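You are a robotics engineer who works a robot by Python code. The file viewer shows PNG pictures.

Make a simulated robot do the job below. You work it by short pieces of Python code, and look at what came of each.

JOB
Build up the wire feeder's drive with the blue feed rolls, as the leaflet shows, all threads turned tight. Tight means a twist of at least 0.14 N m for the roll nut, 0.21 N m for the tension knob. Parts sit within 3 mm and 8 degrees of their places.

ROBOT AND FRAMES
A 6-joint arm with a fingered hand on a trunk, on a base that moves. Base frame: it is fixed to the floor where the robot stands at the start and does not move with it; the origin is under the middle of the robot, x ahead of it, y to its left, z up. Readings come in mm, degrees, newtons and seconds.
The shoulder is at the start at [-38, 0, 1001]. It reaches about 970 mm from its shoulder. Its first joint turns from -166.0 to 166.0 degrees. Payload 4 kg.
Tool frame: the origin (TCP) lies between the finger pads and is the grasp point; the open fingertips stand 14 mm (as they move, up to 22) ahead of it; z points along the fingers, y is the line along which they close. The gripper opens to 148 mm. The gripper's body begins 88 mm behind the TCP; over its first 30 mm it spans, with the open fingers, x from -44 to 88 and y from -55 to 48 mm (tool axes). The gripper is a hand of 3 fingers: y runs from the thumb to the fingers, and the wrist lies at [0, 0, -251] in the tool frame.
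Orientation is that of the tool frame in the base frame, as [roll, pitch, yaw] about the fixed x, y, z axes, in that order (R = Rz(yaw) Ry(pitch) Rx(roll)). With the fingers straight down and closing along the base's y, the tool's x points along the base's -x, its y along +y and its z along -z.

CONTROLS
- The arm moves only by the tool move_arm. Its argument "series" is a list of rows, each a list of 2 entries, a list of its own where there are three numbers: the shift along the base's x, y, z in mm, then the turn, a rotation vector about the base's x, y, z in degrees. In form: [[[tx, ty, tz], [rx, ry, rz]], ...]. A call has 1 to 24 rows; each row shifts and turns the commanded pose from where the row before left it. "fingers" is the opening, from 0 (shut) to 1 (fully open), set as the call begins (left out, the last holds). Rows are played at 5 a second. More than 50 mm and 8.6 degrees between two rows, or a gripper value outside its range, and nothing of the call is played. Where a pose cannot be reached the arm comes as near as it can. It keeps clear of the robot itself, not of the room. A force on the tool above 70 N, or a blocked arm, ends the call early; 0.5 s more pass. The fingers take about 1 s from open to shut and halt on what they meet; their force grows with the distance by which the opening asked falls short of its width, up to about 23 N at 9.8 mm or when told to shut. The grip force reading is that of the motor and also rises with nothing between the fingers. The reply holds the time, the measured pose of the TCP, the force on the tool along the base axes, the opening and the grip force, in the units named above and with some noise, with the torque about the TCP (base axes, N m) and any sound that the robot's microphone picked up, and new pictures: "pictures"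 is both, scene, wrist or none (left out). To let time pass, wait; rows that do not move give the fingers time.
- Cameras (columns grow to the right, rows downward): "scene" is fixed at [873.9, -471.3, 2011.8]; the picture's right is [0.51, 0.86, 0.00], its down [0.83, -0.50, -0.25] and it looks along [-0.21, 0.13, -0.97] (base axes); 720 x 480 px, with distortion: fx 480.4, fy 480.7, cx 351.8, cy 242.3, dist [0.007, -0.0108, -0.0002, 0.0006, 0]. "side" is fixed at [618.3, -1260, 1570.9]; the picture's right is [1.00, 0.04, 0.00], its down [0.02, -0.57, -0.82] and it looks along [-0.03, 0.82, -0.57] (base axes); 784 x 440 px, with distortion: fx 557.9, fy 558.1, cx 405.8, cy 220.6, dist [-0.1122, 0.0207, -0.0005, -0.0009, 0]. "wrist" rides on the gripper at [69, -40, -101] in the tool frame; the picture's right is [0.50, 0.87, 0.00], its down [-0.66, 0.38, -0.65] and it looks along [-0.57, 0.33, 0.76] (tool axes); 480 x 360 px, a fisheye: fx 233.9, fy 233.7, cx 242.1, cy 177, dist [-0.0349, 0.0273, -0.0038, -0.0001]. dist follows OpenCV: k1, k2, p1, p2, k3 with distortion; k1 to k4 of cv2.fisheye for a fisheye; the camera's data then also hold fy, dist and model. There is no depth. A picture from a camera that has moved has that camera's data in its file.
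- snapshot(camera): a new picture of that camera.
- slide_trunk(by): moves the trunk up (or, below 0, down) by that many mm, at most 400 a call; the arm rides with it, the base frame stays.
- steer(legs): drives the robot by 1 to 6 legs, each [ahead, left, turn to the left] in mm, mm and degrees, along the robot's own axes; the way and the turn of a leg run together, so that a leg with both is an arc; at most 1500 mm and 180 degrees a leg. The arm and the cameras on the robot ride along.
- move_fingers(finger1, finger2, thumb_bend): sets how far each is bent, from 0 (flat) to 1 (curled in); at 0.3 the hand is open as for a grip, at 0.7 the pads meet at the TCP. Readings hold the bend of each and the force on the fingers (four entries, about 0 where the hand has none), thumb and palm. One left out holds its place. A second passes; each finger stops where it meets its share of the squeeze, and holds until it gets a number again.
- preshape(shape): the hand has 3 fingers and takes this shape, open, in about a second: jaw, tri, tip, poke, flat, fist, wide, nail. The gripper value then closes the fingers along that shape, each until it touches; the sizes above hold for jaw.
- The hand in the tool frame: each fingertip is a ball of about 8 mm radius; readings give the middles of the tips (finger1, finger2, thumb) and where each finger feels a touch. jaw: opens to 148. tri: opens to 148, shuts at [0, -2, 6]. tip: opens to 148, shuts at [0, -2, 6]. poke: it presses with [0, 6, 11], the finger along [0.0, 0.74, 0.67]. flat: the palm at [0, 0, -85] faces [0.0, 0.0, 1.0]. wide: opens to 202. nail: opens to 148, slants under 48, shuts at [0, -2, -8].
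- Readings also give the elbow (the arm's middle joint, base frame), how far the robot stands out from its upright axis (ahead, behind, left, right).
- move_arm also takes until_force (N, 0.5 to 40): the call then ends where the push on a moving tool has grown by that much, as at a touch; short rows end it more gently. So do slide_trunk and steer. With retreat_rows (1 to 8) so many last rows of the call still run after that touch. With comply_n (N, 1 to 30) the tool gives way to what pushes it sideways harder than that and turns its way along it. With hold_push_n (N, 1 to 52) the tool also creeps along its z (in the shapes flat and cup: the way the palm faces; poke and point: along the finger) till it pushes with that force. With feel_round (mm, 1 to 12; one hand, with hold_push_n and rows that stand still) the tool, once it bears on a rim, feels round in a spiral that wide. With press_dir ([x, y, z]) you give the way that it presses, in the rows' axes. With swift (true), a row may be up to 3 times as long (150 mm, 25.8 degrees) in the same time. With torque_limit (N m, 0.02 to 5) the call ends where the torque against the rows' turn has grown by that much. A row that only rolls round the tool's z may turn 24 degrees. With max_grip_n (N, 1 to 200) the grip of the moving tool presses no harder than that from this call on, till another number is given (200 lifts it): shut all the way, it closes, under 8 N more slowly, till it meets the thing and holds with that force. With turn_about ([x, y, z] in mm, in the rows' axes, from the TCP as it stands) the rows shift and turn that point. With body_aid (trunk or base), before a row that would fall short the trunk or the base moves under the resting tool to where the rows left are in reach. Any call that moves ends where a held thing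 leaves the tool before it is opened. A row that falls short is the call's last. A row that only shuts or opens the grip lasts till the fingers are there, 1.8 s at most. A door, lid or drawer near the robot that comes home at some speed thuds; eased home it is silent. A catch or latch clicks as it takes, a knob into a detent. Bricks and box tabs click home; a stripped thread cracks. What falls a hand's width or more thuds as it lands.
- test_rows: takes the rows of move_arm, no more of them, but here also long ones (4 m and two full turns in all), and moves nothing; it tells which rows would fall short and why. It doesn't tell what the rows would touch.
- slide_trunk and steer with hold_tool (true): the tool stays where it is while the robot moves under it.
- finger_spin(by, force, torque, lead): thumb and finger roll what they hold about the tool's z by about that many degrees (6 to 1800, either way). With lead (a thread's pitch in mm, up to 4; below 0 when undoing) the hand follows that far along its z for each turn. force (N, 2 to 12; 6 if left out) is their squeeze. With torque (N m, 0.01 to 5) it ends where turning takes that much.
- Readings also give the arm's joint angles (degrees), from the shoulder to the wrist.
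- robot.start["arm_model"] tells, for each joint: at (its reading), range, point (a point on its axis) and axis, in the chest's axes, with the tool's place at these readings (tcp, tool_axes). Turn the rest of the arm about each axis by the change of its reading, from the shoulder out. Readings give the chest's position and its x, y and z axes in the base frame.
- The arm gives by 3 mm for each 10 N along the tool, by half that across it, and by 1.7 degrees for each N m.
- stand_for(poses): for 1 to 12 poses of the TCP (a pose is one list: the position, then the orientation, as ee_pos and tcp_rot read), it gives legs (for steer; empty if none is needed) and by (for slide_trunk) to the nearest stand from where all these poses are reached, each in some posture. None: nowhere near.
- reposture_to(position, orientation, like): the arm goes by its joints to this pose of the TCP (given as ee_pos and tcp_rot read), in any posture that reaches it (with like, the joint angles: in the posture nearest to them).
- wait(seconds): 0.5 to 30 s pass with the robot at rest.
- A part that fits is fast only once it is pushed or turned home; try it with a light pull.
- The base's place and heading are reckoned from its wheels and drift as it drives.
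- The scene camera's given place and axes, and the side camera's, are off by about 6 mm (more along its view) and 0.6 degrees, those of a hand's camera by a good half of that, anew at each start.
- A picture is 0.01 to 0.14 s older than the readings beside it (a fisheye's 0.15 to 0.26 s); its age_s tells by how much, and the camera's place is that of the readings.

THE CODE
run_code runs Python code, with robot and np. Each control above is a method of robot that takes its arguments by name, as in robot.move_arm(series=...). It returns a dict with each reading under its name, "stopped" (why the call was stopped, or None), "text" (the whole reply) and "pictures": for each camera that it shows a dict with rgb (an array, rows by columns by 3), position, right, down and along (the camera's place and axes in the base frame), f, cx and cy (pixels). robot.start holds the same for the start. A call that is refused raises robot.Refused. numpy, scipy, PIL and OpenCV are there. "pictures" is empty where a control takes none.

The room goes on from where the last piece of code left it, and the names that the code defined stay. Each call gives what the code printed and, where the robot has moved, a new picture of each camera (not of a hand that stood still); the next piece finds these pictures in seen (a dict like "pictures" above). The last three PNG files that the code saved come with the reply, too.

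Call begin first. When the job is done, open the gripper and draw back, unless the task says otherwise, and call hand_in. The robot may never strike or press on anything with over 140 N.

Request:
begin()

```text
The code runs in /workdir/runs/start0.
t: 0.0
ee_pos: [266.6, -219.0, 1052.8]
tcp_rot: [-180.0, 0.0, -180.0]
wrist_force: [0.1, 0.0, 0.0]
ft_torque: [0.0, 0.01, 0.06]
gripper_width: 147.8
grip_force: 0.1
shape: jaw
bend: [0.3, 0.3, 0.3]
finger forces: [0.0, 0.1, 0.1, 0.0, 0.0, 0.0]
fingertips: [[71.3, 41.1, 6.5], [-71.2, 40.6, 6.1], [-0.3, -81.8, 6.0]]
joint angles: [42.5, -9.2, 0.0, 108.6, 8.0, 72.4, -134.4]
elbow: [22.8, 14.2, 1371.8]
trunk travel left (down, up): [-150.0, 167.0]
robot x, y, heading: [-1.5, 0.1, -0.0]
stands out: [350.0, 316.0, 353.0, 310.0]
chest position: [-67.4, -0.2, 1007.1]
chest axes: [[0.9806, 0.0, -0.196], [0.0, 1.0, 0.0], [0.196, 0.0, 0.9806]]
at 0 s; pictures: scene, wrist, side
```

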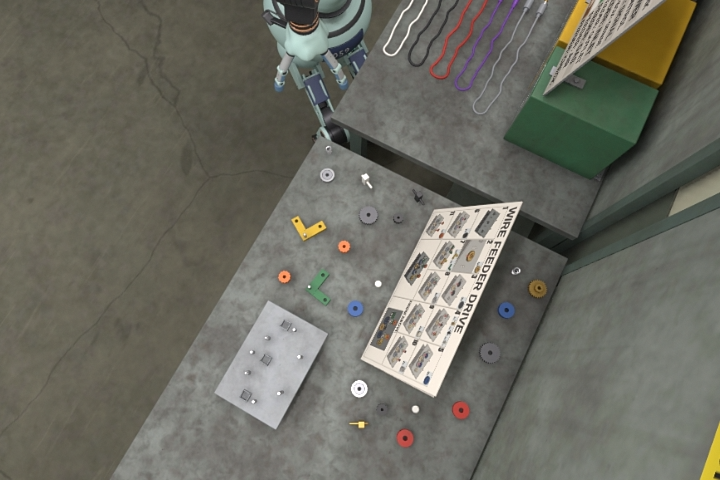

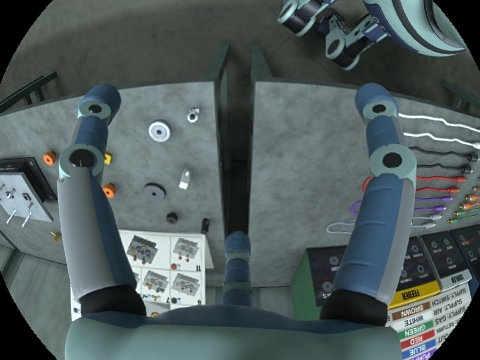

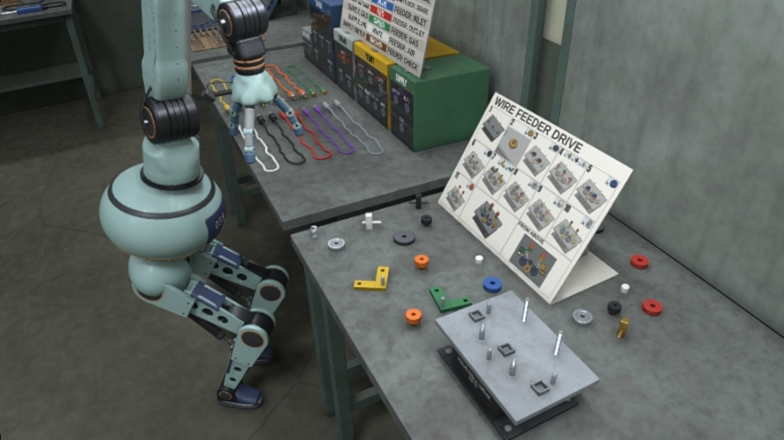

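```python
import cv2, os, json
from PIL import Image
print(robot.start.keys())
for k,v in robot.start.items():
    if k not in ('pictures','text'): print(k, v)
P=robot.start['pictures']
for k in P:
    print(k,{a:b for a,b in P[k].items() if a!='rgb'})
def crop(img,box,s,name):
    x0,y0,x1,y1=box
    c=img[y0:y1,x0:x1]
    c=cv2.resize(c,None,fx=s,fy=s,interpolation=cv2.INTER_CUBIC)
    Image.fromarray(c).save(name)
crop(P['scene']['rgb'],(200,130,580,470),3.5,'a.png')
crop(P['side']['rgb'],(420,80,650,310),5,'b.png')
crop(P['side']['rgb'],(290,180,690,440),3.5,'c.png')
print([m for m in dir(robot) if not m.startswith('_')])
```

```text
dict_keys(['stopped', 'text', 't', 'ee_pos', 'tcp_rot', 'wrist_force', 'ft_torque', 'gripper_width', 'grip_force', 'shape', 'bend', 'finger forces', 'fingertips', 'joint angles', 'elbow', 'trunk travel left (down, up)', 'robot x, y, heading', 'stands out', 'chest position', 'chest axes', 'pictures', 'arm_model'])
stopped None
t 0.0
ee_pos [266.6, -219.0, 1052.8]
tcp_rot [-180.0, 0.0, -180.0]
wrist_force [0.1, 0.0, 0.0]
ft_torque [0.0, 0.01, 0.06]
gripper_width 147.8
grip_force 0.1
shape jaw
bend [0.3, 0.3, 0.3]
finger forces [0.0, 0.1, 0.1, 0.0, 0.0, 0.0]
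fingertips [[71.3, 41.1, 6.5], [-71.2, 40.6, 6.1], [-0.3, -81.8, 6.0]]
joint angles [42.5, -9.2, 0.0, 108.6, 8.0, 72.4, -134.4]
elbow [22.8, 14.2, 1371.8]
trunk travel left (down, up) [-150.0, 167.0]
robot x, y, heading [-1.5, 0.1, -0.0]
stands out [350.0, 316.0, 353.0, 310.0]
chest position [-67.4, -0.2, 1007.1]
chest axes [[0.9806, 0.0, -0.196], [0.0, 1.0, 0.0], [0.196, 0.0, 0.9806]]
arm_model {'at': [42.54, -9.22, 0.0, 108.57, 8.0, 72.43, -134.41], 'range': [[-164.0, 164.0], [-84.0, 118.0], [0.0, 0.0], [2.0, 147.0], [-164.0, 164.0], [-115.0, 115.0], [-172.0, 172.0]], 'point': [[30.0, 0.0, -167.5], [30.0, 0.0, 0.0], [16.7, 12.2, 110.9], [13.4, 15.2, 375.7], [98.4, -62.8, 395.2], [269.2, -219.6, 357.0], [283.0, -219.6, 288.4]], 'axis': [[0.0, 0.0, -1.0], [0.6762, 0.7368, 0.0], [0.0, 0.0, 0.0], [0.6762, 0.7368, 0.0], [0.727, -0.6672, -0.1624], [0.6862, 0.7143, 0.1373], [0.1962, 0.0, -0.9806]], 'slides': [False, False, False, False, False, False, False], 'tcp': [318.4, -219.6, 111.2], 'tool_axes': [[-0.9806, 0.0, -0.1962], [0.0, 1.0, 0.0], [0.1962, 0.0, -0.9806]]}
scene {'position': array([ 873.9, -471.3, 2011.8]), 'right': array([0.5127, 0.8586, 0.    ]), 'down': array([ 0.8323, -0.497 , -0.2454]), 'along': array([-0.2107,  0.1258, -0.9694]), 'f': 480.4, 'cx': 351.8, 'cy': 242.3, 'fy': 480.7, 'dist': array([ 0.007 , -0.0108, -0.0002,  0.0006,  0.    ]), 'model': 'radial', 'age_s': 0.073}
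wrist {'position': array([ 198.3, -259.5, 1152.8]), 'right': array([-5.003e-01,  8.658e-01, -1.000e-04]), 'down': array([0.6549, 0.3785, 0.6541]), 'along': array([ 0.5665,  0.3272, -0.7563]), 'f': 233.9, 'cx': 242.1, 'cy': 177.0, 'fy': 233.7, 'dist': array([-0.0349,  0.0273, -0.0038, -0.0001]), 'model': 'fisheye', 'age_s': 0.184}
side {'position': array([  618.3, -1260. ,  1570.9]), 'right': array([0.9992, 0.0391, 0.    ]), 'down': array([ 0.0223, -0.5684, -0.8224]), 'along': array([-0.0322,  0.8218, -0.5689]), 'f': 557.9, 'cx': 405.8, 'cy': 220.6, 'fy': 558.1, 'dist': array([-0.1122,  0.0207, -0.0005, -0.0009,  0.    ]), 'model': 'radial', 'age_s': 0.072}
['Refused', 'start']
at 0 s; pictures: a.png, b.png, c.png
```

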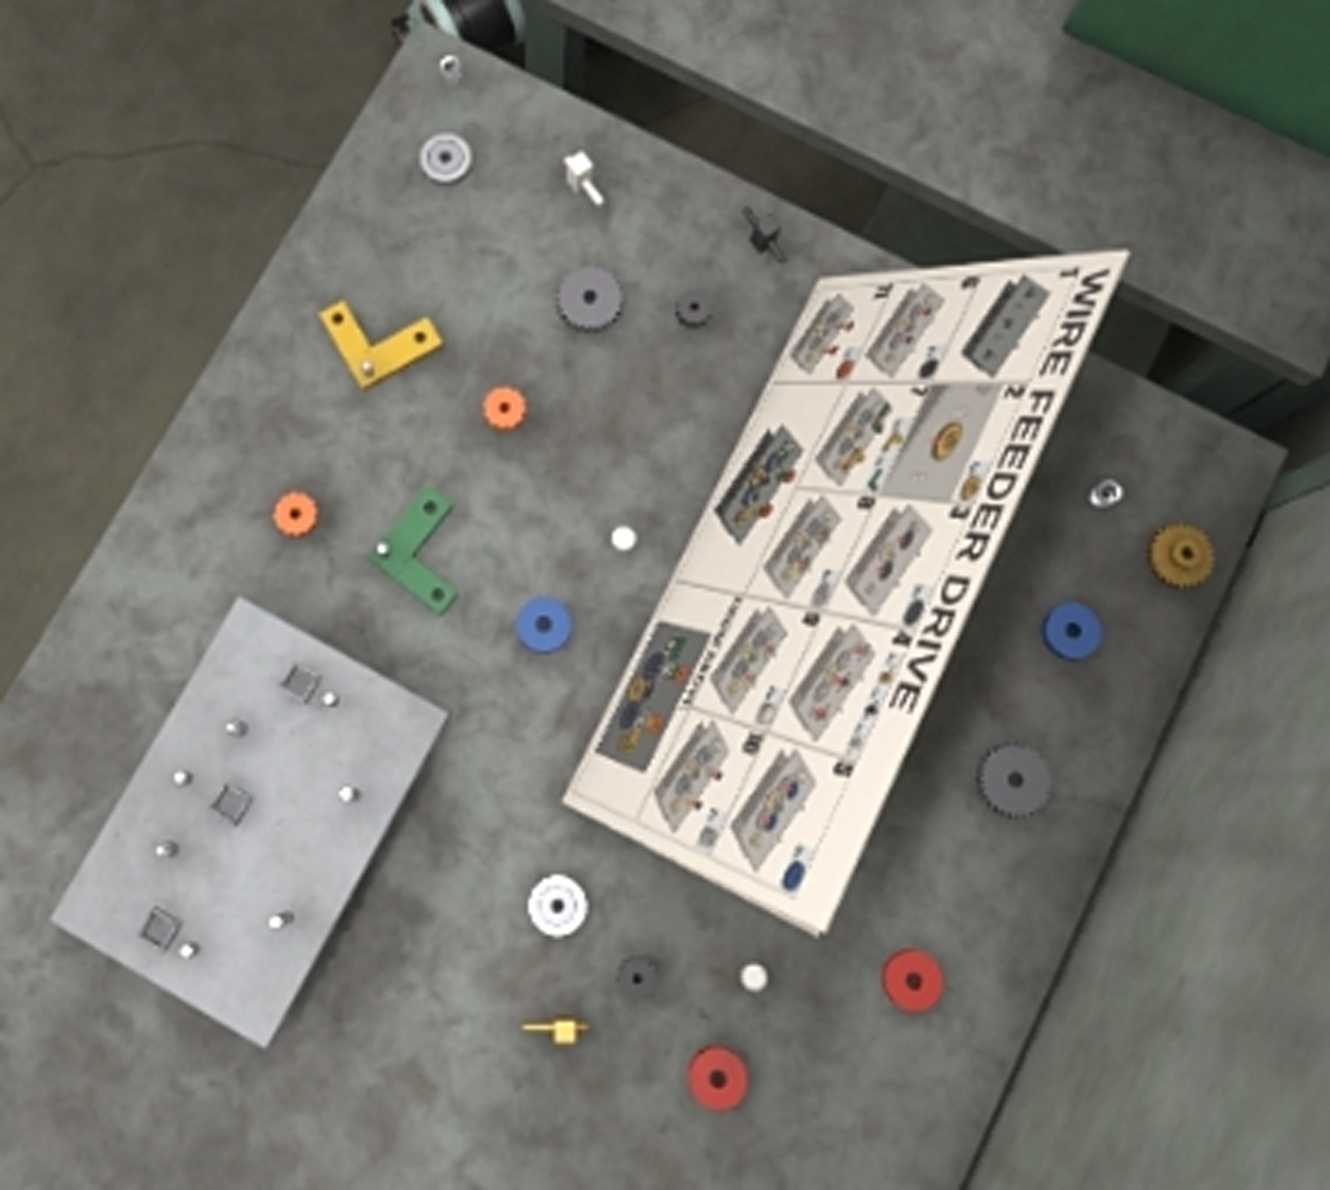

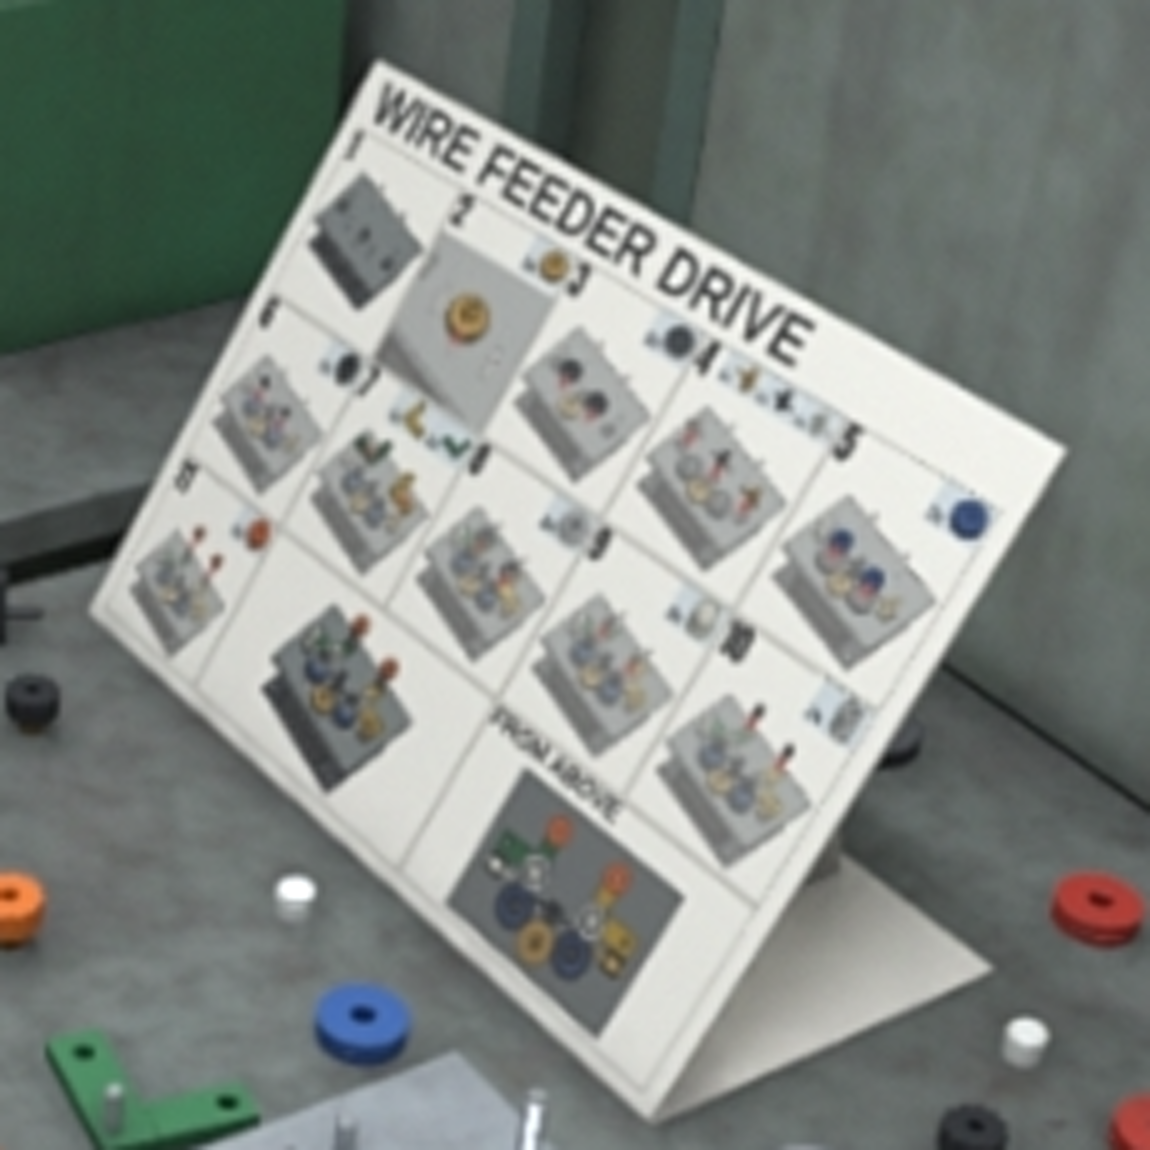

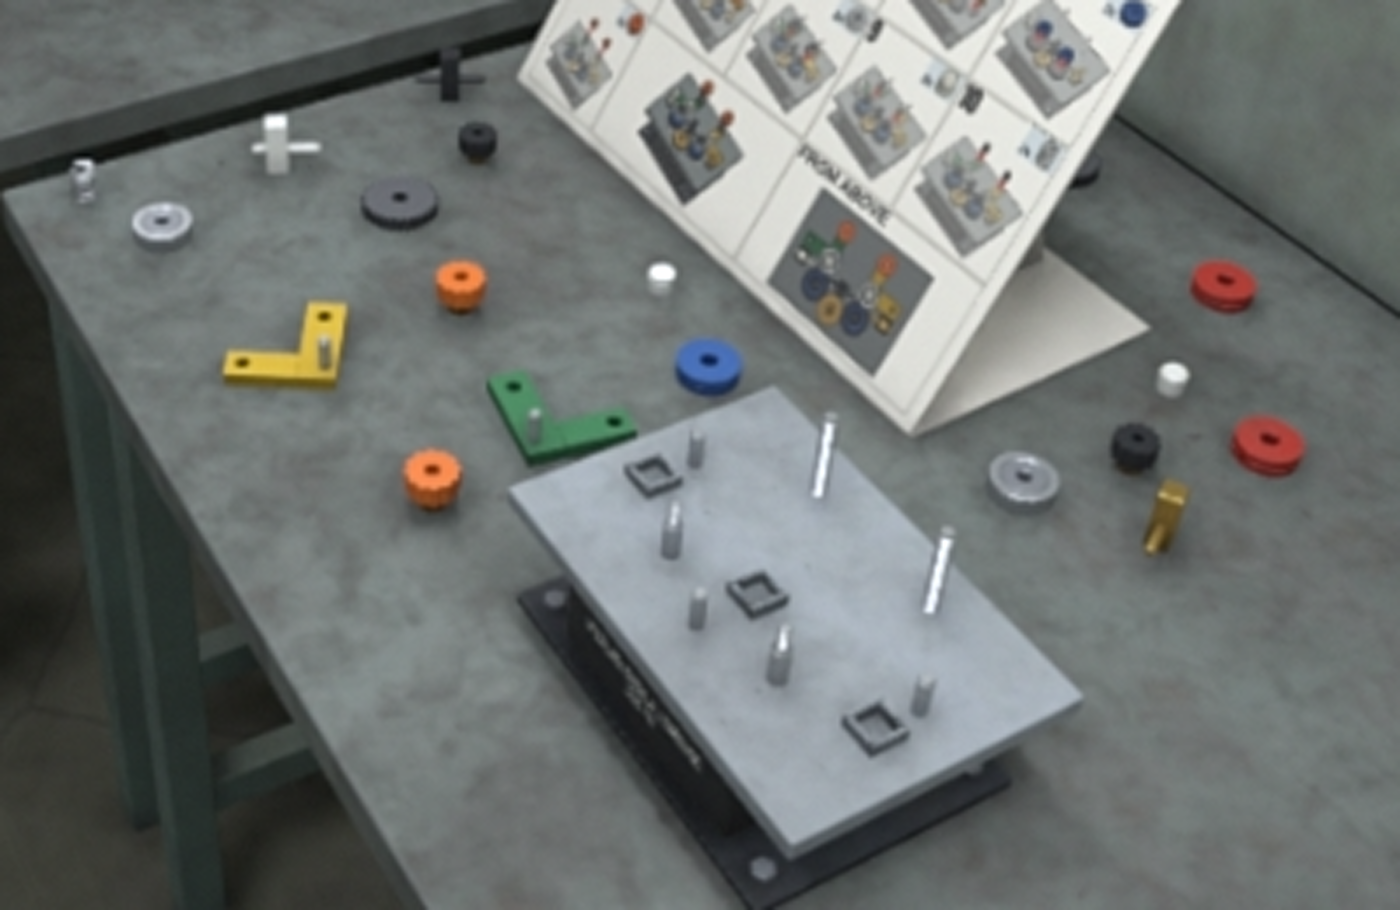

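```python
from scipy.spatial.transform import Rotation as Rot
from scipy.optimize import least_squares
import time
np.set_printoptions(precision=2,suppress=True,linewidth=160)
def camK(c): return np.array([[c['f'],0,c['cx']],[0,c['fy'],c['cy']],[0,0,1.]])
def camR(c): return np.array([c['right'],c['down'],c['along']],float)
def ray(c,uv):
    uv=np.array(uv,float).reshape(-1,1,2)
    if c['model']=='fisheye':
        xd=(uv[:,0,0]-c['cx'])/c['f']; yd=(uv[:,0,1]-c['cy'])/c['fy']
        rd=np.hypot(xd,yd); th=rd.copy(); k=c['dist']
        for i in range(12):
            f=th*(1+k[0]*th**2+k[1]*th**4+k[2]*th**6+k[3]*th**8)-rd
            df=1+3*k[0]*th**2+5*k[1]*th**4+7*k[2]*th**6+9*k[3]*th**8
            th-=f/df
        s=np.sin(th)/np.maximum(rd,1e-9)
        d=np.c_[xd*s,yd*s,np.cos(th)]
    else:
        n=cv2.undistortPoints(uv,camK(c),np.array(c['dist'],float)).reshape(-1,2)
        d=np.c_[n,np.ones(len(n))]
    d=d@camR(c); d/=np.linalg.norm(d,axis=1)[:,None]
    return d if len(d)>1 else d[0]
def proj(c,X):
    X=np.array(X,float); one=X.ndim==1
    p=(X.reshape(-1,3)-c['position'])@camR(c).T
    k=c['dist']
    if c['model']=='fisheye':
        r=np.hypot(p[:,0],p[:,1]); th=np.arctan2(r,p[:,2])
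        td=th*(1+k[0]*th**2+k[1]*th**4+k[2]*th**6+k[3]*th**8)
        s=td/np.maximum(r,1e-9)
        uv=np.c_[c['f']*p[:,0]*s+c['cx'],c['fy']*p[:,1]*s+c['cy']]
    else:
        x=p[:,0]/p[:,2]; y=p[:,1]/p[:,2]; r2=x*x+y*y
        g=1+k[0]*r2+k[1]*r2**2+k[4]*r2**3
        xd=x*g+2*k[2]*x*y+k[3]*(r2+2*x*x); yd=y*g+k[2]*(r2+2*y*y)+2*k[3]*x*y
        uv=np.c_[c['f']*xd+c['cx'],c['fy']*yd+c['cy']]
    return uv[0] if one else uv
def onz(c,uv,z):
    d=ray(c,uv); o=np.array(c['position'])
    if d.ndim==1: return o+d*(z-o[2])/d[2]
    return o+d*((z-o[2])/d[:,2])[:,None]
def tri(obs):
    A=np.zeros((3,3));b=np.zeros(3);L=[]
    for c,uv in obs:
        d=ray(c,uv);M=np.eye(3)-np.outer(d,d);A+=M;b+=M@c['position'];L.append((M,c['position']))
    X=np.linalg.solve(A,b)
    return X,[round(float(np.linalg.norm(M@(X-o))),1) for M,o in L]
S0=P['scene'];D0=P['side']
sa=lambda x,y:(200+(x+.5)/3.5-.5,130+(y+.5)/3.5-.5)
dc=lambda x,y:(290+(x+.5)/3.5-.5,180+(y+.5)/3.5-.5)
db=lambda x,y:(420+(x+.5)/5-.5,80+(y+.5)/5-.5)
pts={'tablecorner':(sa(418,26),dc(3,190)),
'plNL':(sa(240,598),dc(511,490)),'plFL':(sa(447,712),dc(775,387)),'plFR':(sa(266,1047),dc(1082,700)),'plNR':(sa(52,919),dc(790,848)),
'leafBL':(sa(820,278),db(90,608)),'leafTL':(sa(1128,251),db(378,60)),'leafTR':(sa(822,935),db(1066,447)),'leafBR':(sa(563,801),db(652,1120)),
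'spring1':(sa(449,66),dc(84,165)),'press1':(sa(445,157),dc(162,220)),'gwhite':(sa(577,163),dc(276,120)),'gblack':(sa(765,235),dc(450,52)),
'gear1':(sa(590,297),dc(400,197)),'nut1':(sa(694,307),dc(478,133)),'knob1':(sa(504,408),dc(461,276)),'knob2':(sa(295,514),dc(432,469)),
'cap1':(sa(623,538),dc(661,272)),'blue1':(sa(543,624),dc(709,360)),'press2':(sa(557,906),dc(1024,476)),'nut2':(sa(637,978),dc(1137,436)),'cap2':(sa(754,977),dc(1173,373)),
'red1':(sa(913,981),dc(1224,279)),'red2':(sa(718,1079),dc(1269,439)),'gbrass':(sa(565,1032),dc(1174,487)),
'yelA':(sa(338,318),dc(242,362)),'yelB':(sa(420,337),dc(324,316)),'yelpin':(sa(367,368),dc(324,340)),
'grA':(sa(430,507),dc(514,386)),'grB':(sa(437,594),dc(614,421)),'grpin':(sa(382,548),dc(535,412)),
'rodL':(sa(346,794),dc(830,415)),'rodR':(sa(275,922),dc(948,530)),'pivL':(sa(330,699),dc(697,433)),'pivR':(sa(187,950),dc(926,678)),
'shL':(sa(234,727),dc(676,505)),'shR':(sa(164,850),dc(785,628)),'shM':(sa(181,777),dc(700,591)),
'sqL':(sa(301,684),dc(653,473)),'sqM':(sa(232,804),dc(757,592)),'sqR':(sa(160,928),dc(875,724))}
W0={}
for k,(a,b) in pts.items():
    X,e=tri([(S0,a),(D0,b)]);W0[k]=X;print(k,X,e)
```

```text
tablecorner [ 315.74 -242.16  821.16] [1.8, 1.8]
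plNL [ 645.71 -565.46  882.07] [3.0, 3.0]
plFL [ 783.96 -483.98  882.22] [1.4, 1.4]
plFR [ 903.45 -686.5   876.95] [3.5, 3.5]
plNR [ 763.25 -767.71  877.22] [4.8, 4.8]
leafBL [649.93 -88.21 821.21] [1.8, 1.8]
leafTL [ 777.81   -8.82 1080.39] [2.3, 2.3]
leafTR [1000.76 -369.48 1079.96] [1.9, 1.9]
leafBR [ 872.56 -446.33  815.77] [1.0, 1.0]
spring1 [ 369.71 -243.31  844.68] [0.5, 0.5]
press1 [ 425.11 -280.07  829.37] [0.0, 0.0]
gwhite [ 490.34 -203.82  856.47] [1.1, 1.1]
gblack [ 604.97 -114.53  854.88] [1.6, 1.6]
gear1 [ 574.09 -242.78  824.51] [0.1, 0.1]
nut1 [ 623.11 -183.85  835.88] [0.8, 0.8]
knob1 [ 616.07 -341.67  838.9 ] [1.1, 1.1]
knob2 [ 605.   -507.52  838.82] [2.7, 2.7]
cap1 [ 738.7  -315.85  825.16] [1.0, 1.0]
blue1 [ 761.59 -396.07  824.13] [1.2, 1.2]
press2 [ 928.62 -485.27  821.74] [2.1, 2.1]
nut2 [ 994.86 -463.16  832.35] [1.8, 1.8]
cap2 [1036.36 -395.48  820.33] [1.2, 1.2]
red1 [1093.65 -305.5   820.58] [0.6, 0.6]
red2 [1077.7  -450.35  819.56] [1.7, 1.7]
gbrass [ 996.7  -520.69  849.41] [2.6, 2.6]
yelA [ 491.38 -410.46  826.  ] [1.6, 1.6]
yelB [ 535.17 -365.84  825.15] [1.2, 1.2]
yelpin [ 540.17 -411.69  845.11] [2.4, 2.4]
grA [ 648.19 -422.66  824.09] [1.4, 1.4]
grB [ 704.39 -449.48  823.54] [1.7, 1.7]
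grpin [ 659.4  -466.76  844.59] [2.0, 2.0]
rodL [ 797.59 -562.24  933.96] [3.1, 3.1]
rodR [ 841.56 -636.76  933.36] [3.4, 3.4]
pivL [ 737.7  -544.46  903.77] [3.2, 3.2]
pivR [ 826.73 -696.81  902.83] [3.8, 3.8]
shL [ 722.46 -605.19  914.05] [3.6, 3.6]
shR [ 766.12 -679.01  913.35] [4.3, 4.3]
shM [ 731.26 -650.4   904.88] [3.9, 3.9]
sqL [ 716.82 -557.12  887.73] [3.8, 3.8]
sqM [ 761.05 -632.93  885.98] [3.9, 3.9]
sqR [ 805.22 -708.81  885.9 ] [4.0, 4.0]
at 0 s; pictures: none, as the robot has not moved
```

```python
for k,a,z in [('spring2',sa(1106,492),843),('pinion',sa(1186,552),838),('blue2',sa(1073,630),824),('gear2',sa(1015,779),822),('tabFL',sa(1286,452),815),('tabedge',sa(0,700),817),('tabback',sa(965,1185),812)]:
    W0[k]=onz(S0,a,z);print(k,W0[k])
TH=np.radians(30.5)
U=np.array([np.cos(TH),np.sin(TH),0]);V=np.array([-np.sin(TH),np.cos(TH),0]);Z=np.array([0,0,1.])
for k,X in W0.items(): print(k, round(X@U),round(X@V),round(X[2]))
print('t2 corner',tri([(S0,(333,115)),(D0,(283,220))]))
def rpy(R): return Rot.from_matrix(R).as_euler('xyz',degrees=True)
def Rof(r): return Rot.from_euler('xyz',r,degrees=True).as_matrix()
def Rdown(yaw): return Rof([180,0,yaw])
for names in (['sqL','sqR','rodL','rodR'],['pinion'],['blue2'],['gear2'],['spring2'],['spring1','press1'],['cap2','nut2','gbrass','press2','sqL','sqR'],['gblack','spring1','sqL','sqR']):
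    try:
        r=robot.stand_for(poses=[[*map(float,W0[n]),180,0,210] for n in names]+[[*map(float,W0[n]+[0,0,100]),180,0,210] for n in names])
        print(names,r['text'])
    except Exception as e: print(names,e)
crop(D0['rgb'],(60,0,420,440),2.5,'a.png')
crop(S0['rgb'],(230,0,450,200),4,'b.png')
```

```text
spring2 [888.44  -8.58 843.  ]
pinion [952.19  16.53 838.  ]
blue2 [957.2  -78.58 824.  ]
gear2 [1020.52 -171.6   822.  ]
tabFL [931.64 131.9  815.  ]
tabedge [ 612.46 -749.89  817.  ]
tabback [1218.63 -346.42  812.  ]
tablecorner 149 -369 821
plNL 269 -815 882
plFL 430 -815 882
plFR 430 -1050 877
plNR 268 -1049 877
leafBL 515 -406 821
leafTL 666 -402 1080
leafTR 675 -826 1080
leafBR 525 -827 816
spring1 195 -397 845
press1 224 -457 829
gwhite 319 -424 856
gblack 463 -406 855
gear1 371 -501 825
nut1 444 -475 836
knob1 357 -607 839
knob2 264 -744 839
cap1 476 -647 825
blue1 455 -728 824
press2 554 -889 822
nut2 622 -904 832
cap2 692 -867 820
red1 787 -818 821
red2 700 -935 820
gbrass 595 -955 849
yelA 215 -603 826
yelB 275 -587 825
yelpin 256 -629 845
grA 344 -693 824
grB 379 -745 824
grpin 331 -737 845
rodL 402 -889 934
rodR 402 -976 933
pivL 359 -844 904
pivR 359 -1020 903
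shL 315 -888 914
shR 315 -974 913
shM 300 -932 905
sqL 335 -844 888
sqM 335 -932 886
sqR 334 -1019 886
spring2 761 -458 843
pinion 829 -469 838
blue2 785 -554 824
gear2 792 -666 822
tabFL 870 -359 815
tabedge 147 -957 817
tabback 874 -917 812
t2 corner (array([ 279.12, -175.51,  814.82]), [1.9, 1.9])
['sqL', 'sqR', 'rodL', 'rodR'] legs: [[375.0, -600.0, 0.0]]
by: 0.0
['pinion'] legs: None
by: None
['blue2'] legs: None
by: None
['gear2'] legs: [[525.0, -525.0, 0.0], [0.0, 0.0, 60.0]]
by: -100.0
['spring2'] legs: None
by: None
['spring1', 'press1'] legs: []
by: 0.0
['cap2', 'nut2', 'gbrass', 'press2', 'sqL', 'sqR'] legs: [[600.0, -675.0, 0.0], [0.0, 0.0, 30.0]]
by: -100.0
['gblack', 'spring1', 'sqL', 'sqR'] legs: [[300.0, -600.0, 0.0], [0.0, 0.0, 15.0]]
by: 100.0
at 0 s; pictures: scene, wrist, side, a.png, b.png
```

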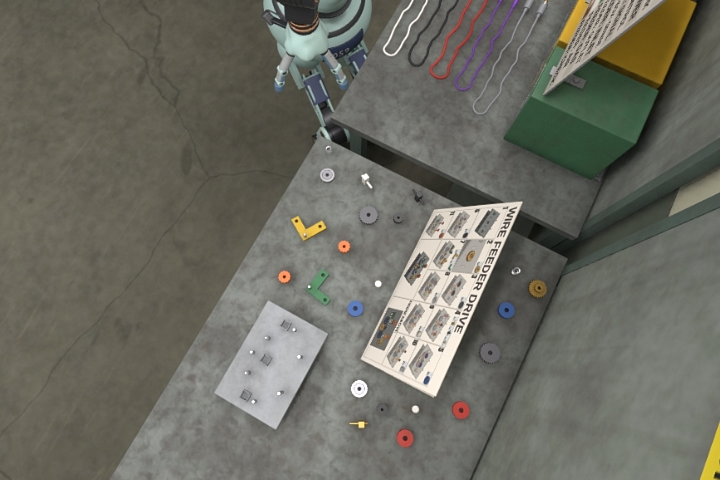

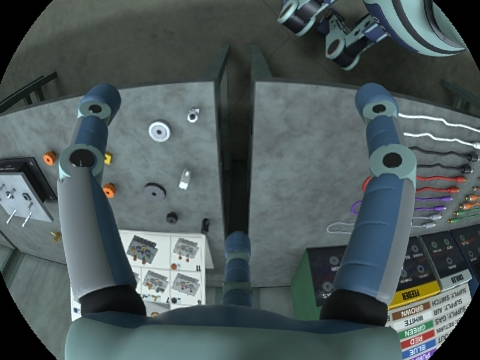

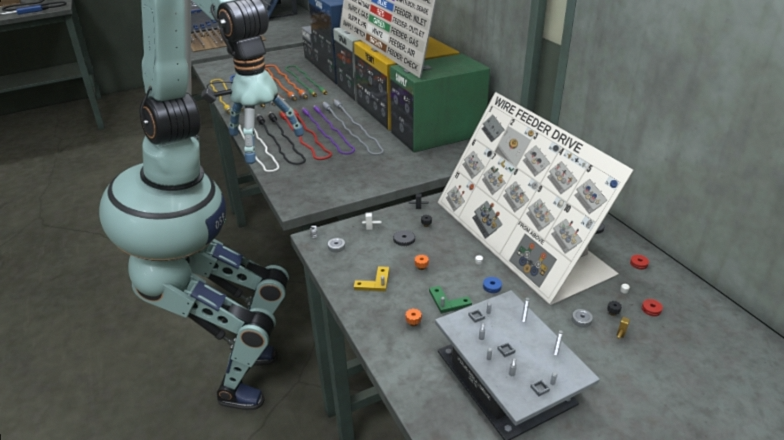

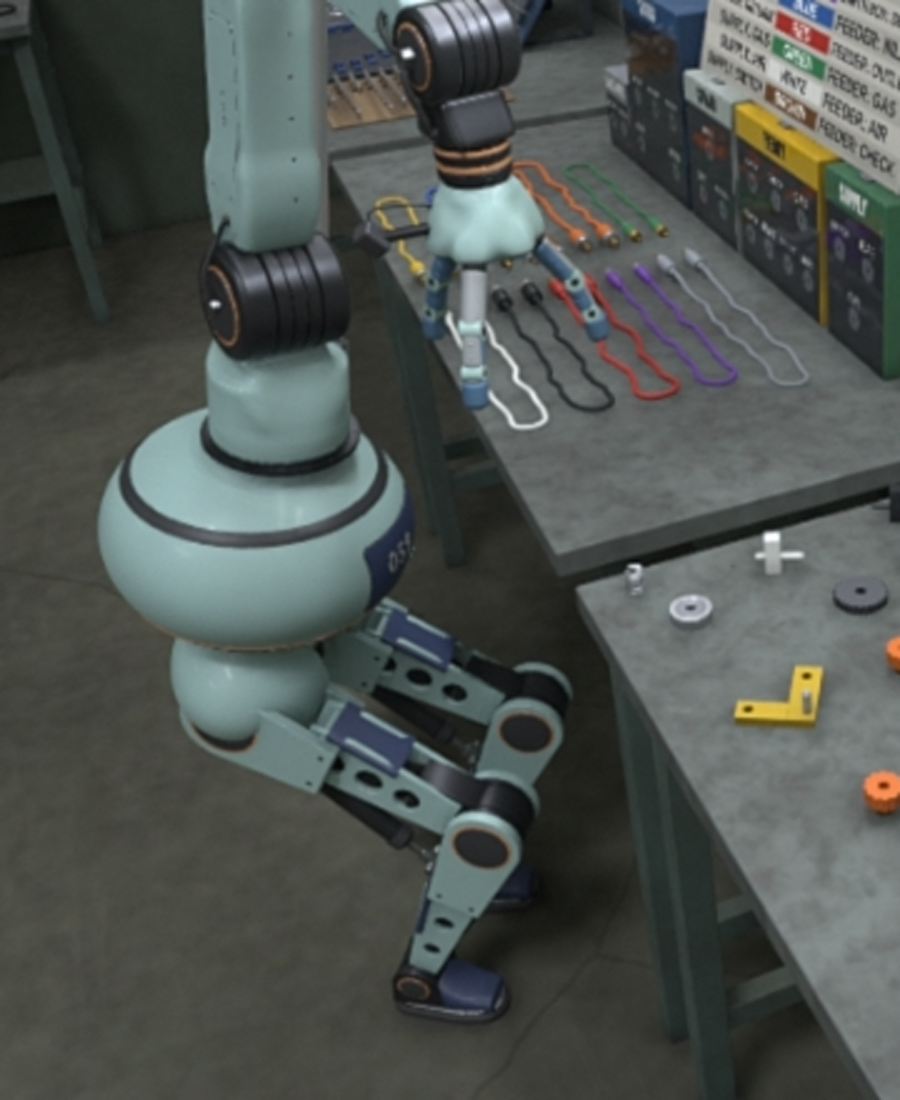

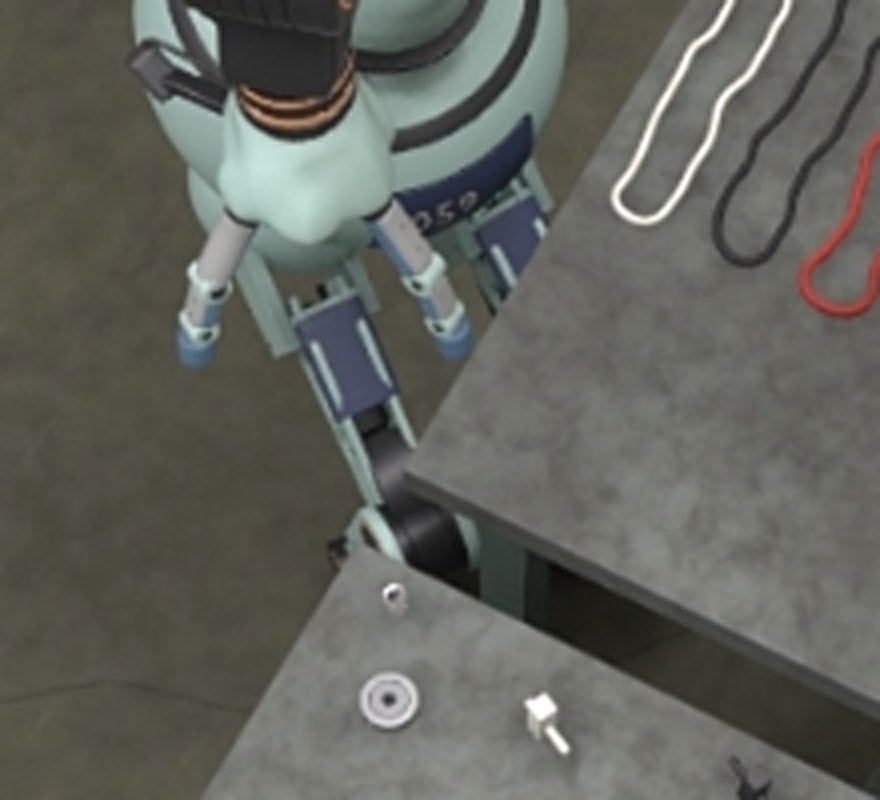

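```python
RT=np.array([U,V,Z]).T   # table->base
def T2B(p): return RT@np.array(p,float)
def B2T(p): return np.array(p,float)@RT
last=robot.start
def st(r,pr=True):
    global last
    last=r
    if pr:
        print('t',r['t'],'T',B2T(r['ee_pos']),'rot',r['tcp_rot'],'F',r['wrist_force'],'M',r['ft_torque'],'w',r['gripper_width'],'g',r['grip_force'],'stop',r['stopped'])
    return r
r=st(robot.steer(legs=[[-190,-110,0],[0,0,30.5]]))
print(r['text'])
```

```text
t 3.0 T [  45.24 -218.15 1053.2 ] rot [-180.0, -0.1, -149.5] F [0.1, -0.7, 0.9] M [0.02, -0.01, -0.02] w 147.8 g 0.1 stop None
t: 3.0
ee_pos: [149.7, -165.0, 1053.2]
tcp_rot: [-180.0, -0.1, -149.5]
wrist_force: [0.1, -0.7, 0.9]
ft_torque: [0.02, -0.01, -0.02]
gripper_width: 147.8
grip_force: 0.1
shape: jaw
bend: [0.3, 0.3, 0.3]
finger forces: [0.0, 0.0, 0.1, 0.0, 0.0, 0.1]
fingertips: [[71.3, 41.1, 6.5], [-71.2, 40.6, 6.1], [-0.3, -81.8, 6.0]]
joint angles: [42.5, -9.2, 0.0, 108.6, 7.9, 72.4, -134.3]
elbow: [-182.9, -87.4, 1371.7]
trunk travel left (down, up): [-150.0, 167.0]
robot x, y, heading: [-192.9, -109.8, 30.2]
stands out: [350.0, 316.0, 353.0, 311.0]
chest position: [-249.0, -143.6, 1006.0]
chest axes: [[0.8453, 0.4971, -0.196], [-0.5069, 0.862, 0.0002], [0.169, 0.0992, 0.9806]]
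at 3 s; pictures: scene, wrist, side
```

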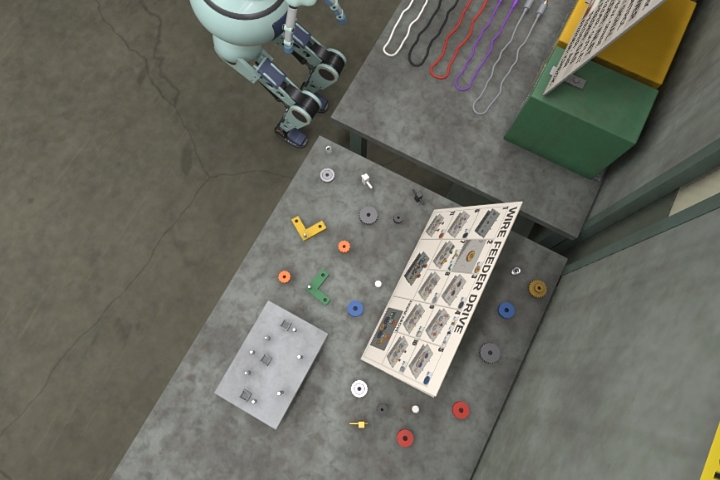

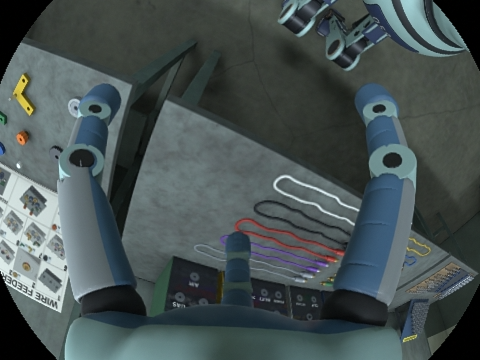

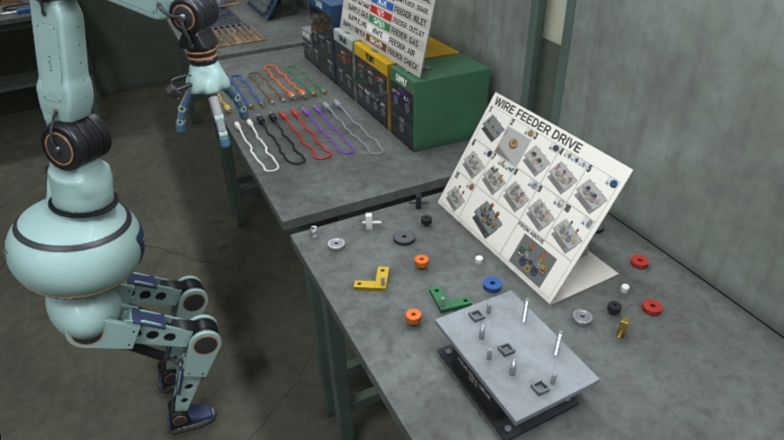

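```python
def basepos(r=None):
    r=r or last
    x,y,h=r['robot x, y, heading'];p=B2T([x,y,0]);return p[0],p[1],h-30.5
print(basepos())
r=st(robot.steer(legs=[[0,-690,0],[140,0,0]]))
print(basepos(),r['text'][:200])
```

```text
(np.float64(-221.93597730225565), np.float64(3.2972683986402935), -0.3000000000000007)
t 10.8 T [ 184.16 -908.36 1051.7 ] rot [-180.0, 0.0, -149.5] F [-0.1, 0.3, -0.9] M [-0.01, -0.01, 0.0] w 147.8 g 0.1 stop None
(np.float64(-82.17087778819399), np.float64(-688.2254622167925), 0.10000000000000142) t: 10.8
ee_pos: [619.7, -689.2, 1051.7]
tcp_rot: [-180.0, 0.0, -149.5]
wrist_force: [-0.1, 0.3, -0.9]
ft_torque: [-0.01, -0.01, 0.0]
gripper_width: 147.8
grip_force: 0.1
shape: jaw
bend: [0.3, 0.3, 0.
at 11 s; pictures: scene, wrist, side
```

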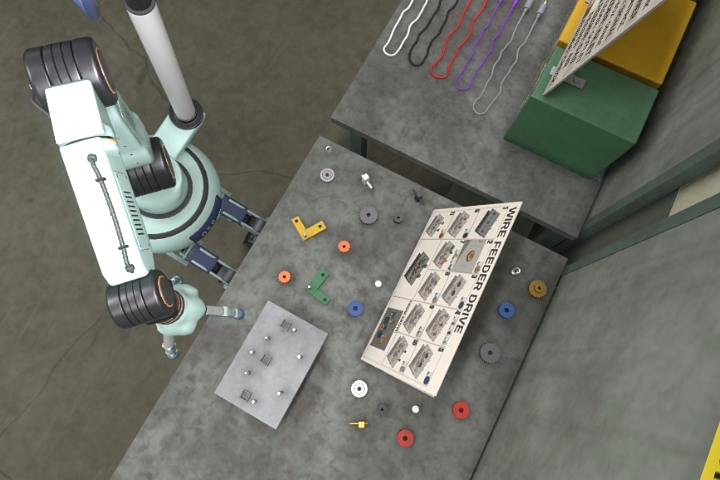

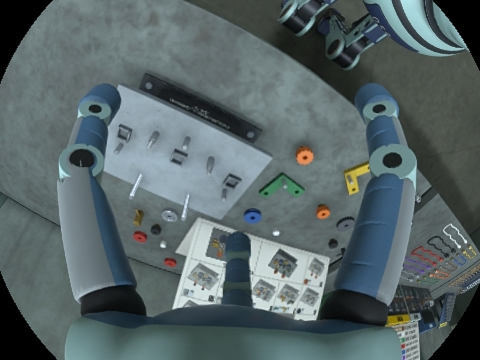

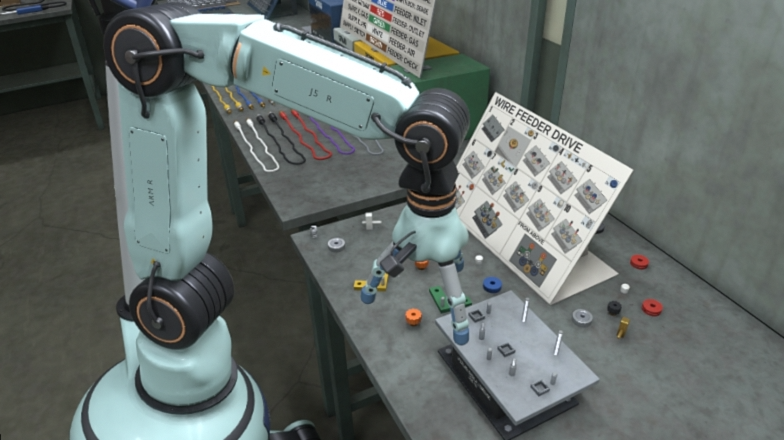

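```python
CAMP=np.array([69,-40,-101.])
def curp(r=None): return B2T((r or last)['ee_pos'])
def curR(r=None): return RT.T@Rof((r or last)['tcp_rot'])   # tool in table frame
def Rz(a): return Rot.from_euler('z',a,degrees=True).as_matrix()
def Ry(a): return Rot.from_euler('y',a,degrees=True).as_matrix()
def Rx(a): return Rot.from_euler('x',a,degrees=True).as_matrix()
RD=np.diag([-1.,1,-1])
def Rt(yaw=0): return Rz(yaw)@RD     # yaw 0: thumb on the right (-v), camera looks to az +30
def Rcam(az,tilt=0): return Rz(az)@Ry(-tilt)@Rz(-30)@RD
def rows_to(p,R=None,step=35,astep=7,p0=None,R0=None):
    p0=curp() if p0 is None else np.array(p0,float); R0=curR() if R0 is None else R0
    d=T2B(np.array(p,float)-p0)
    rv=np.zeros(3) if R is None else RT@Rot.from_matrix(R@R0.T).as_rotvec(degrees=True)
    n=int(max(1,np.ceil(np.linalg.norm(d)/step),np.ceil(np.linalg.norm(rv)/astep)))
    return [[list(map(float,d/n)),list(map(float,rv/n))] for i in range(n)]
ZR=[[0,0,0],[0,0,0]]
def play(rows,pr=True,**kw):
    while rows:
        r=robot.move_arm(series=rows[:24],**kw);rows=rows[24:]
        st(r,False)
        if r['stopped']: break
    return st(r,pr)
def goto(p,R=None,step=35,astep=7,pr=True,**kw):
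    return play(rows_to(p,R,step,astep),pr,**kw)
def test(p,R=None,**kw):
    rows=rows_to(p,R,step=60,astep=15,**kw)
    return robot.test_rows(series=rows[:24])['text']
def tcam(c):
    c=dict(c)
    for k in ('position','right','down','along'): c[k]=B2T(c[k])
    return c
def snap(cam='wrist'):
    r=robot.snapshot(camera=cam)
    return tcam(r['pictures'][cam])
def save(img,name,s=1):
    if s!=1: img=cv2.resize(img,None,fx=s,fy=s,interpolation=cv2.INTER_CUBIC)
    Image.fromarray(img).save(name)
def rectify(c,O,ex,ey,w,h,s):
    gx,gy=np.meshgrid((np.arange(int(w*s))+.5)/s,(np.arange(int(h*s))+.5)/s)
    X=np.array(O,float)+gx.reshape(-1,1)*np.array(ex)+gy.reshape(-1,1)*np.array(ey)
    uv=proj(c,X).astype(np.float32).reshape(gx.shape+(2,))
    return cv2.remap(c['rgb'],uv[...,0],uv[...,1],cv2.INTER_CUBIC)
ST=tcam(S0);DT=tcam(D0)
R=Rcam(0,25)
campos=np.array([330,-615,1110.])
p=campos-R@CAMP;print(p)
print(test(p,R))
goto(p,R);print(last['joint angles'])
c=snap();print(c['position'],c['along'])
LO=np.array([666,-402,1080.]);Lx=np.array([9,-424,0.]);Lx/=np.linalg.norm(Lx);Ly=np.array([-150.5,-2.5,-262]);Ly/=np.linalg.norm(Ly)
save(rectify(c,LO-10*Lx-10*Ly,Lx,Ly,445,322,3),'a.png')
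```

```text
[ 444.97 -614.86 1052.17]
every row is in reach
fingertips at the last pose, as now bent (base frame): [[629.0, -260.0, 1031.0], [761.0, -264.0, 1083.0], [701.0, -382.0, 1031.0]]
t 13.7 T [ 444.42 -614.49 1054.  ] rot [166.7, 21.6, 178.1] F [0.0, 0.5, 0.1] M [-0.02, 0.02, 0.0] w 147.8 g 0.1 stop None
[-10.6, 2.6, 0.0, 94.8, -8.6, 47.0, -45.4]
[ 329.87 -614.68 1110.8 ] [ 0.91  0.   -0.41]
at 14 s; pictures: scene, wrist, side, a.png
```

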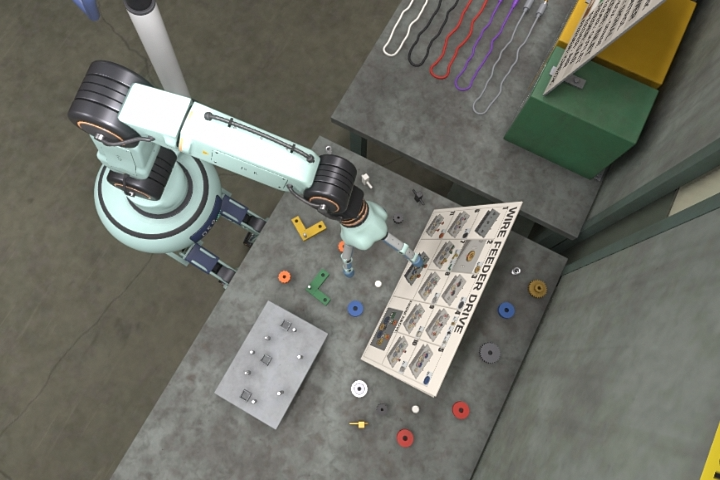

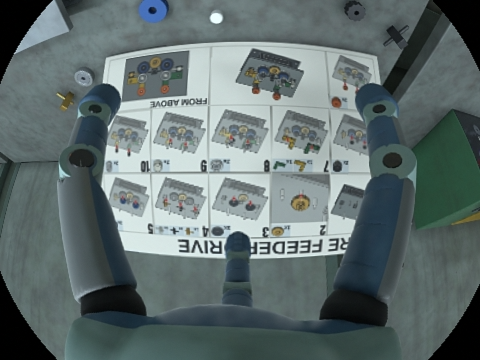

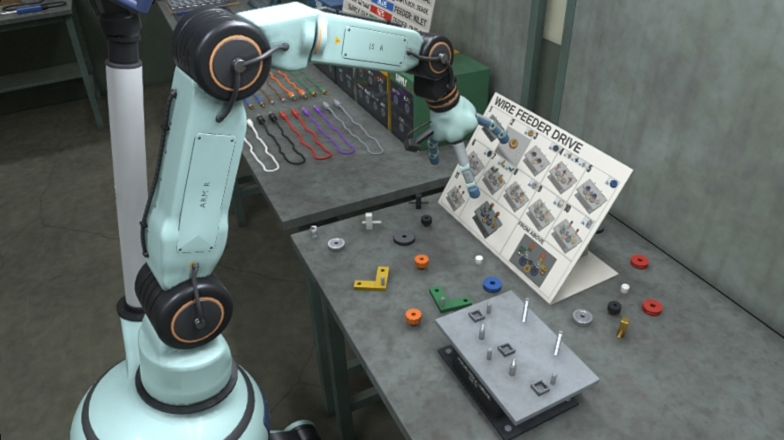

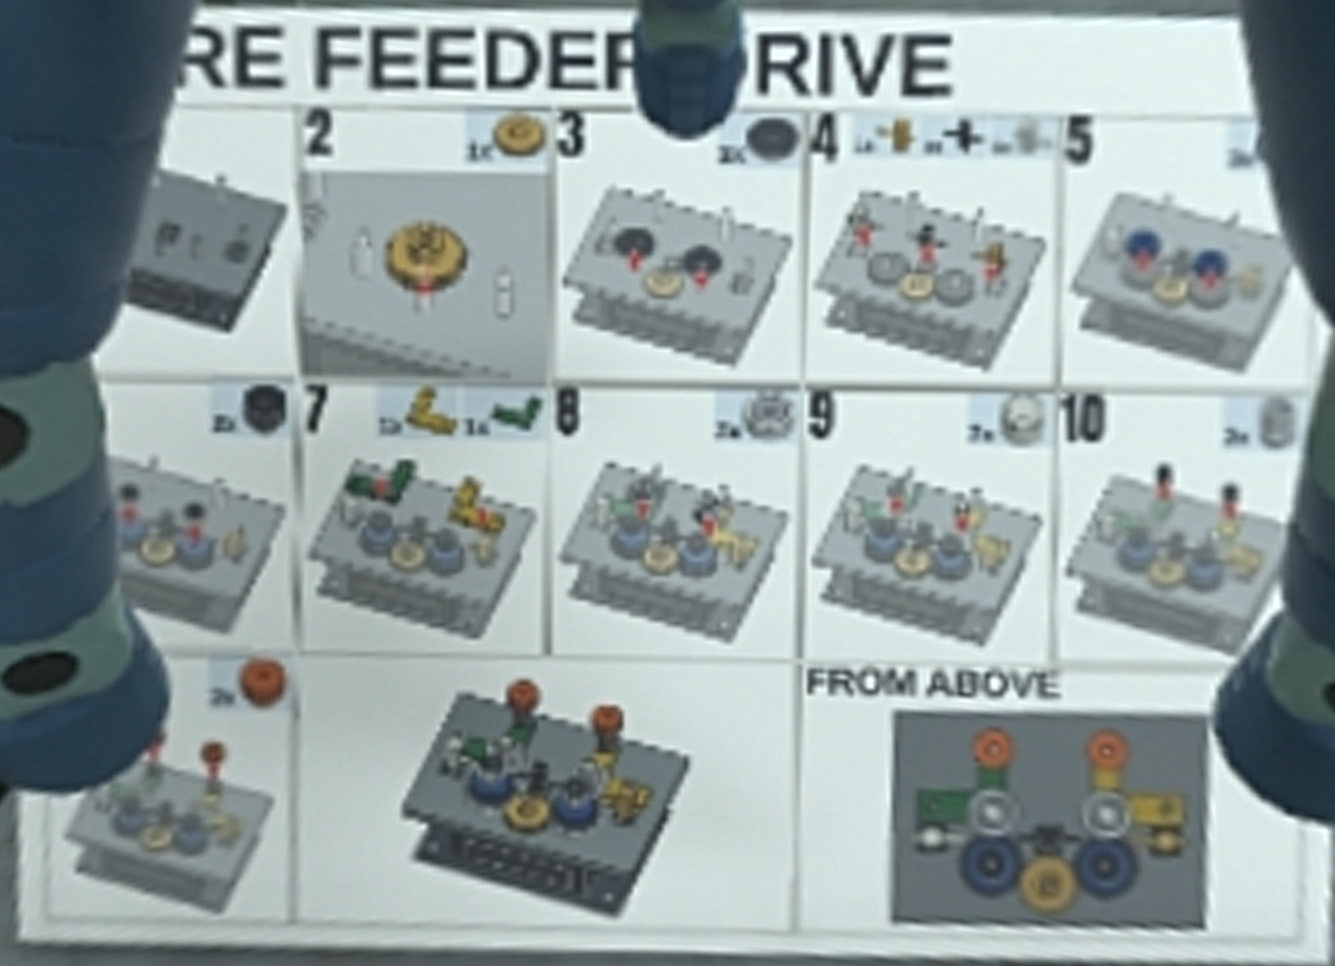

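```python
Ln=np.cross(Lx,Ly);Ln=Ln if Ln[0]<0 else -Ln;print(Ln)
r=st(robot.move_fingers(finger2=0.5));print(r['fingertips'])
def tipsT(p,R): return p+np.array(last['fingertips'])@R.T
def leafview(x,y,name,d=175,w=130,h=100,s=9):
    R=Rcam(0,40);C=LO+x*Lx+y*Ly
    p=C+Ln*d-R@CAMP
    tp=tipsT(p,R);print('clear',(tp-LO)@Ln-8,tp[:,2]-8)
    goto(p,R);robot.wait(seconds=0.5)
    cs=[snap() for i in range(3)];c=cs[0];c['rgb']=np.mean([k['rgb'] for k in cs],0).astype(np.uint8)
    save(rectify(c,C-w/2*Lx-h/2*Ly,Lx,Ly,w,h,s),name);return c
c1=leafview(300,70,'a.png')
c2=leafview(340,258,'b.png')
c3=leafview(172,255,'c.png')
```

```text
[-0.87 -0.02  0.5 ]
t 15.0 T [ 444.54 -614.09 1054.  ] rot [166.7, 21.5, 177.9] F [0.2, 0.3, -0.3] M [-0.02, 0.0, -0.01] w 126.5 g 0.1 stop None
[[71.3, 41.1, 6.5], [-46.6, 27.6, 8.7], [-0.3, -81.8, 6.0]]
clear [51.5  17.95 54.4 ] [1040.91 1100.52 1041.66]
t 16.8 T [ 612.3  -705.02 1080.8 ] rot [157.4, 33.9, 173.5] F [-0.4, 0.4, 0.2] M [-0.03, 0.0, 0.01] w 126.5 g 0.0 stop None
clear [51.5  23.83 54.4 ] [877.9  933.33 878.64]
t 19.1 T [ 519.82 -747.34  916.5 ] rot [157.5, 33.9, 173.5] F [-0.5, 0.1, -0.2] M [0.01, 0.0, -0.01] w 126.5 g 0.0 stop None
clear [51.5  23.83 54.4 ] [880.5  935.93 881.24]
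t 21.0 T [ 516.29 -579.18  920.4 ] rot [157.5, 34.0, 174.0] F [-0.5, 0.2, 0.1] M [-0.01, 0.01, 0.03] w 126.7 g 0.1 stop None
at 21 s; pictures: scene, wrist, side, a.png, b.png, c.png
```

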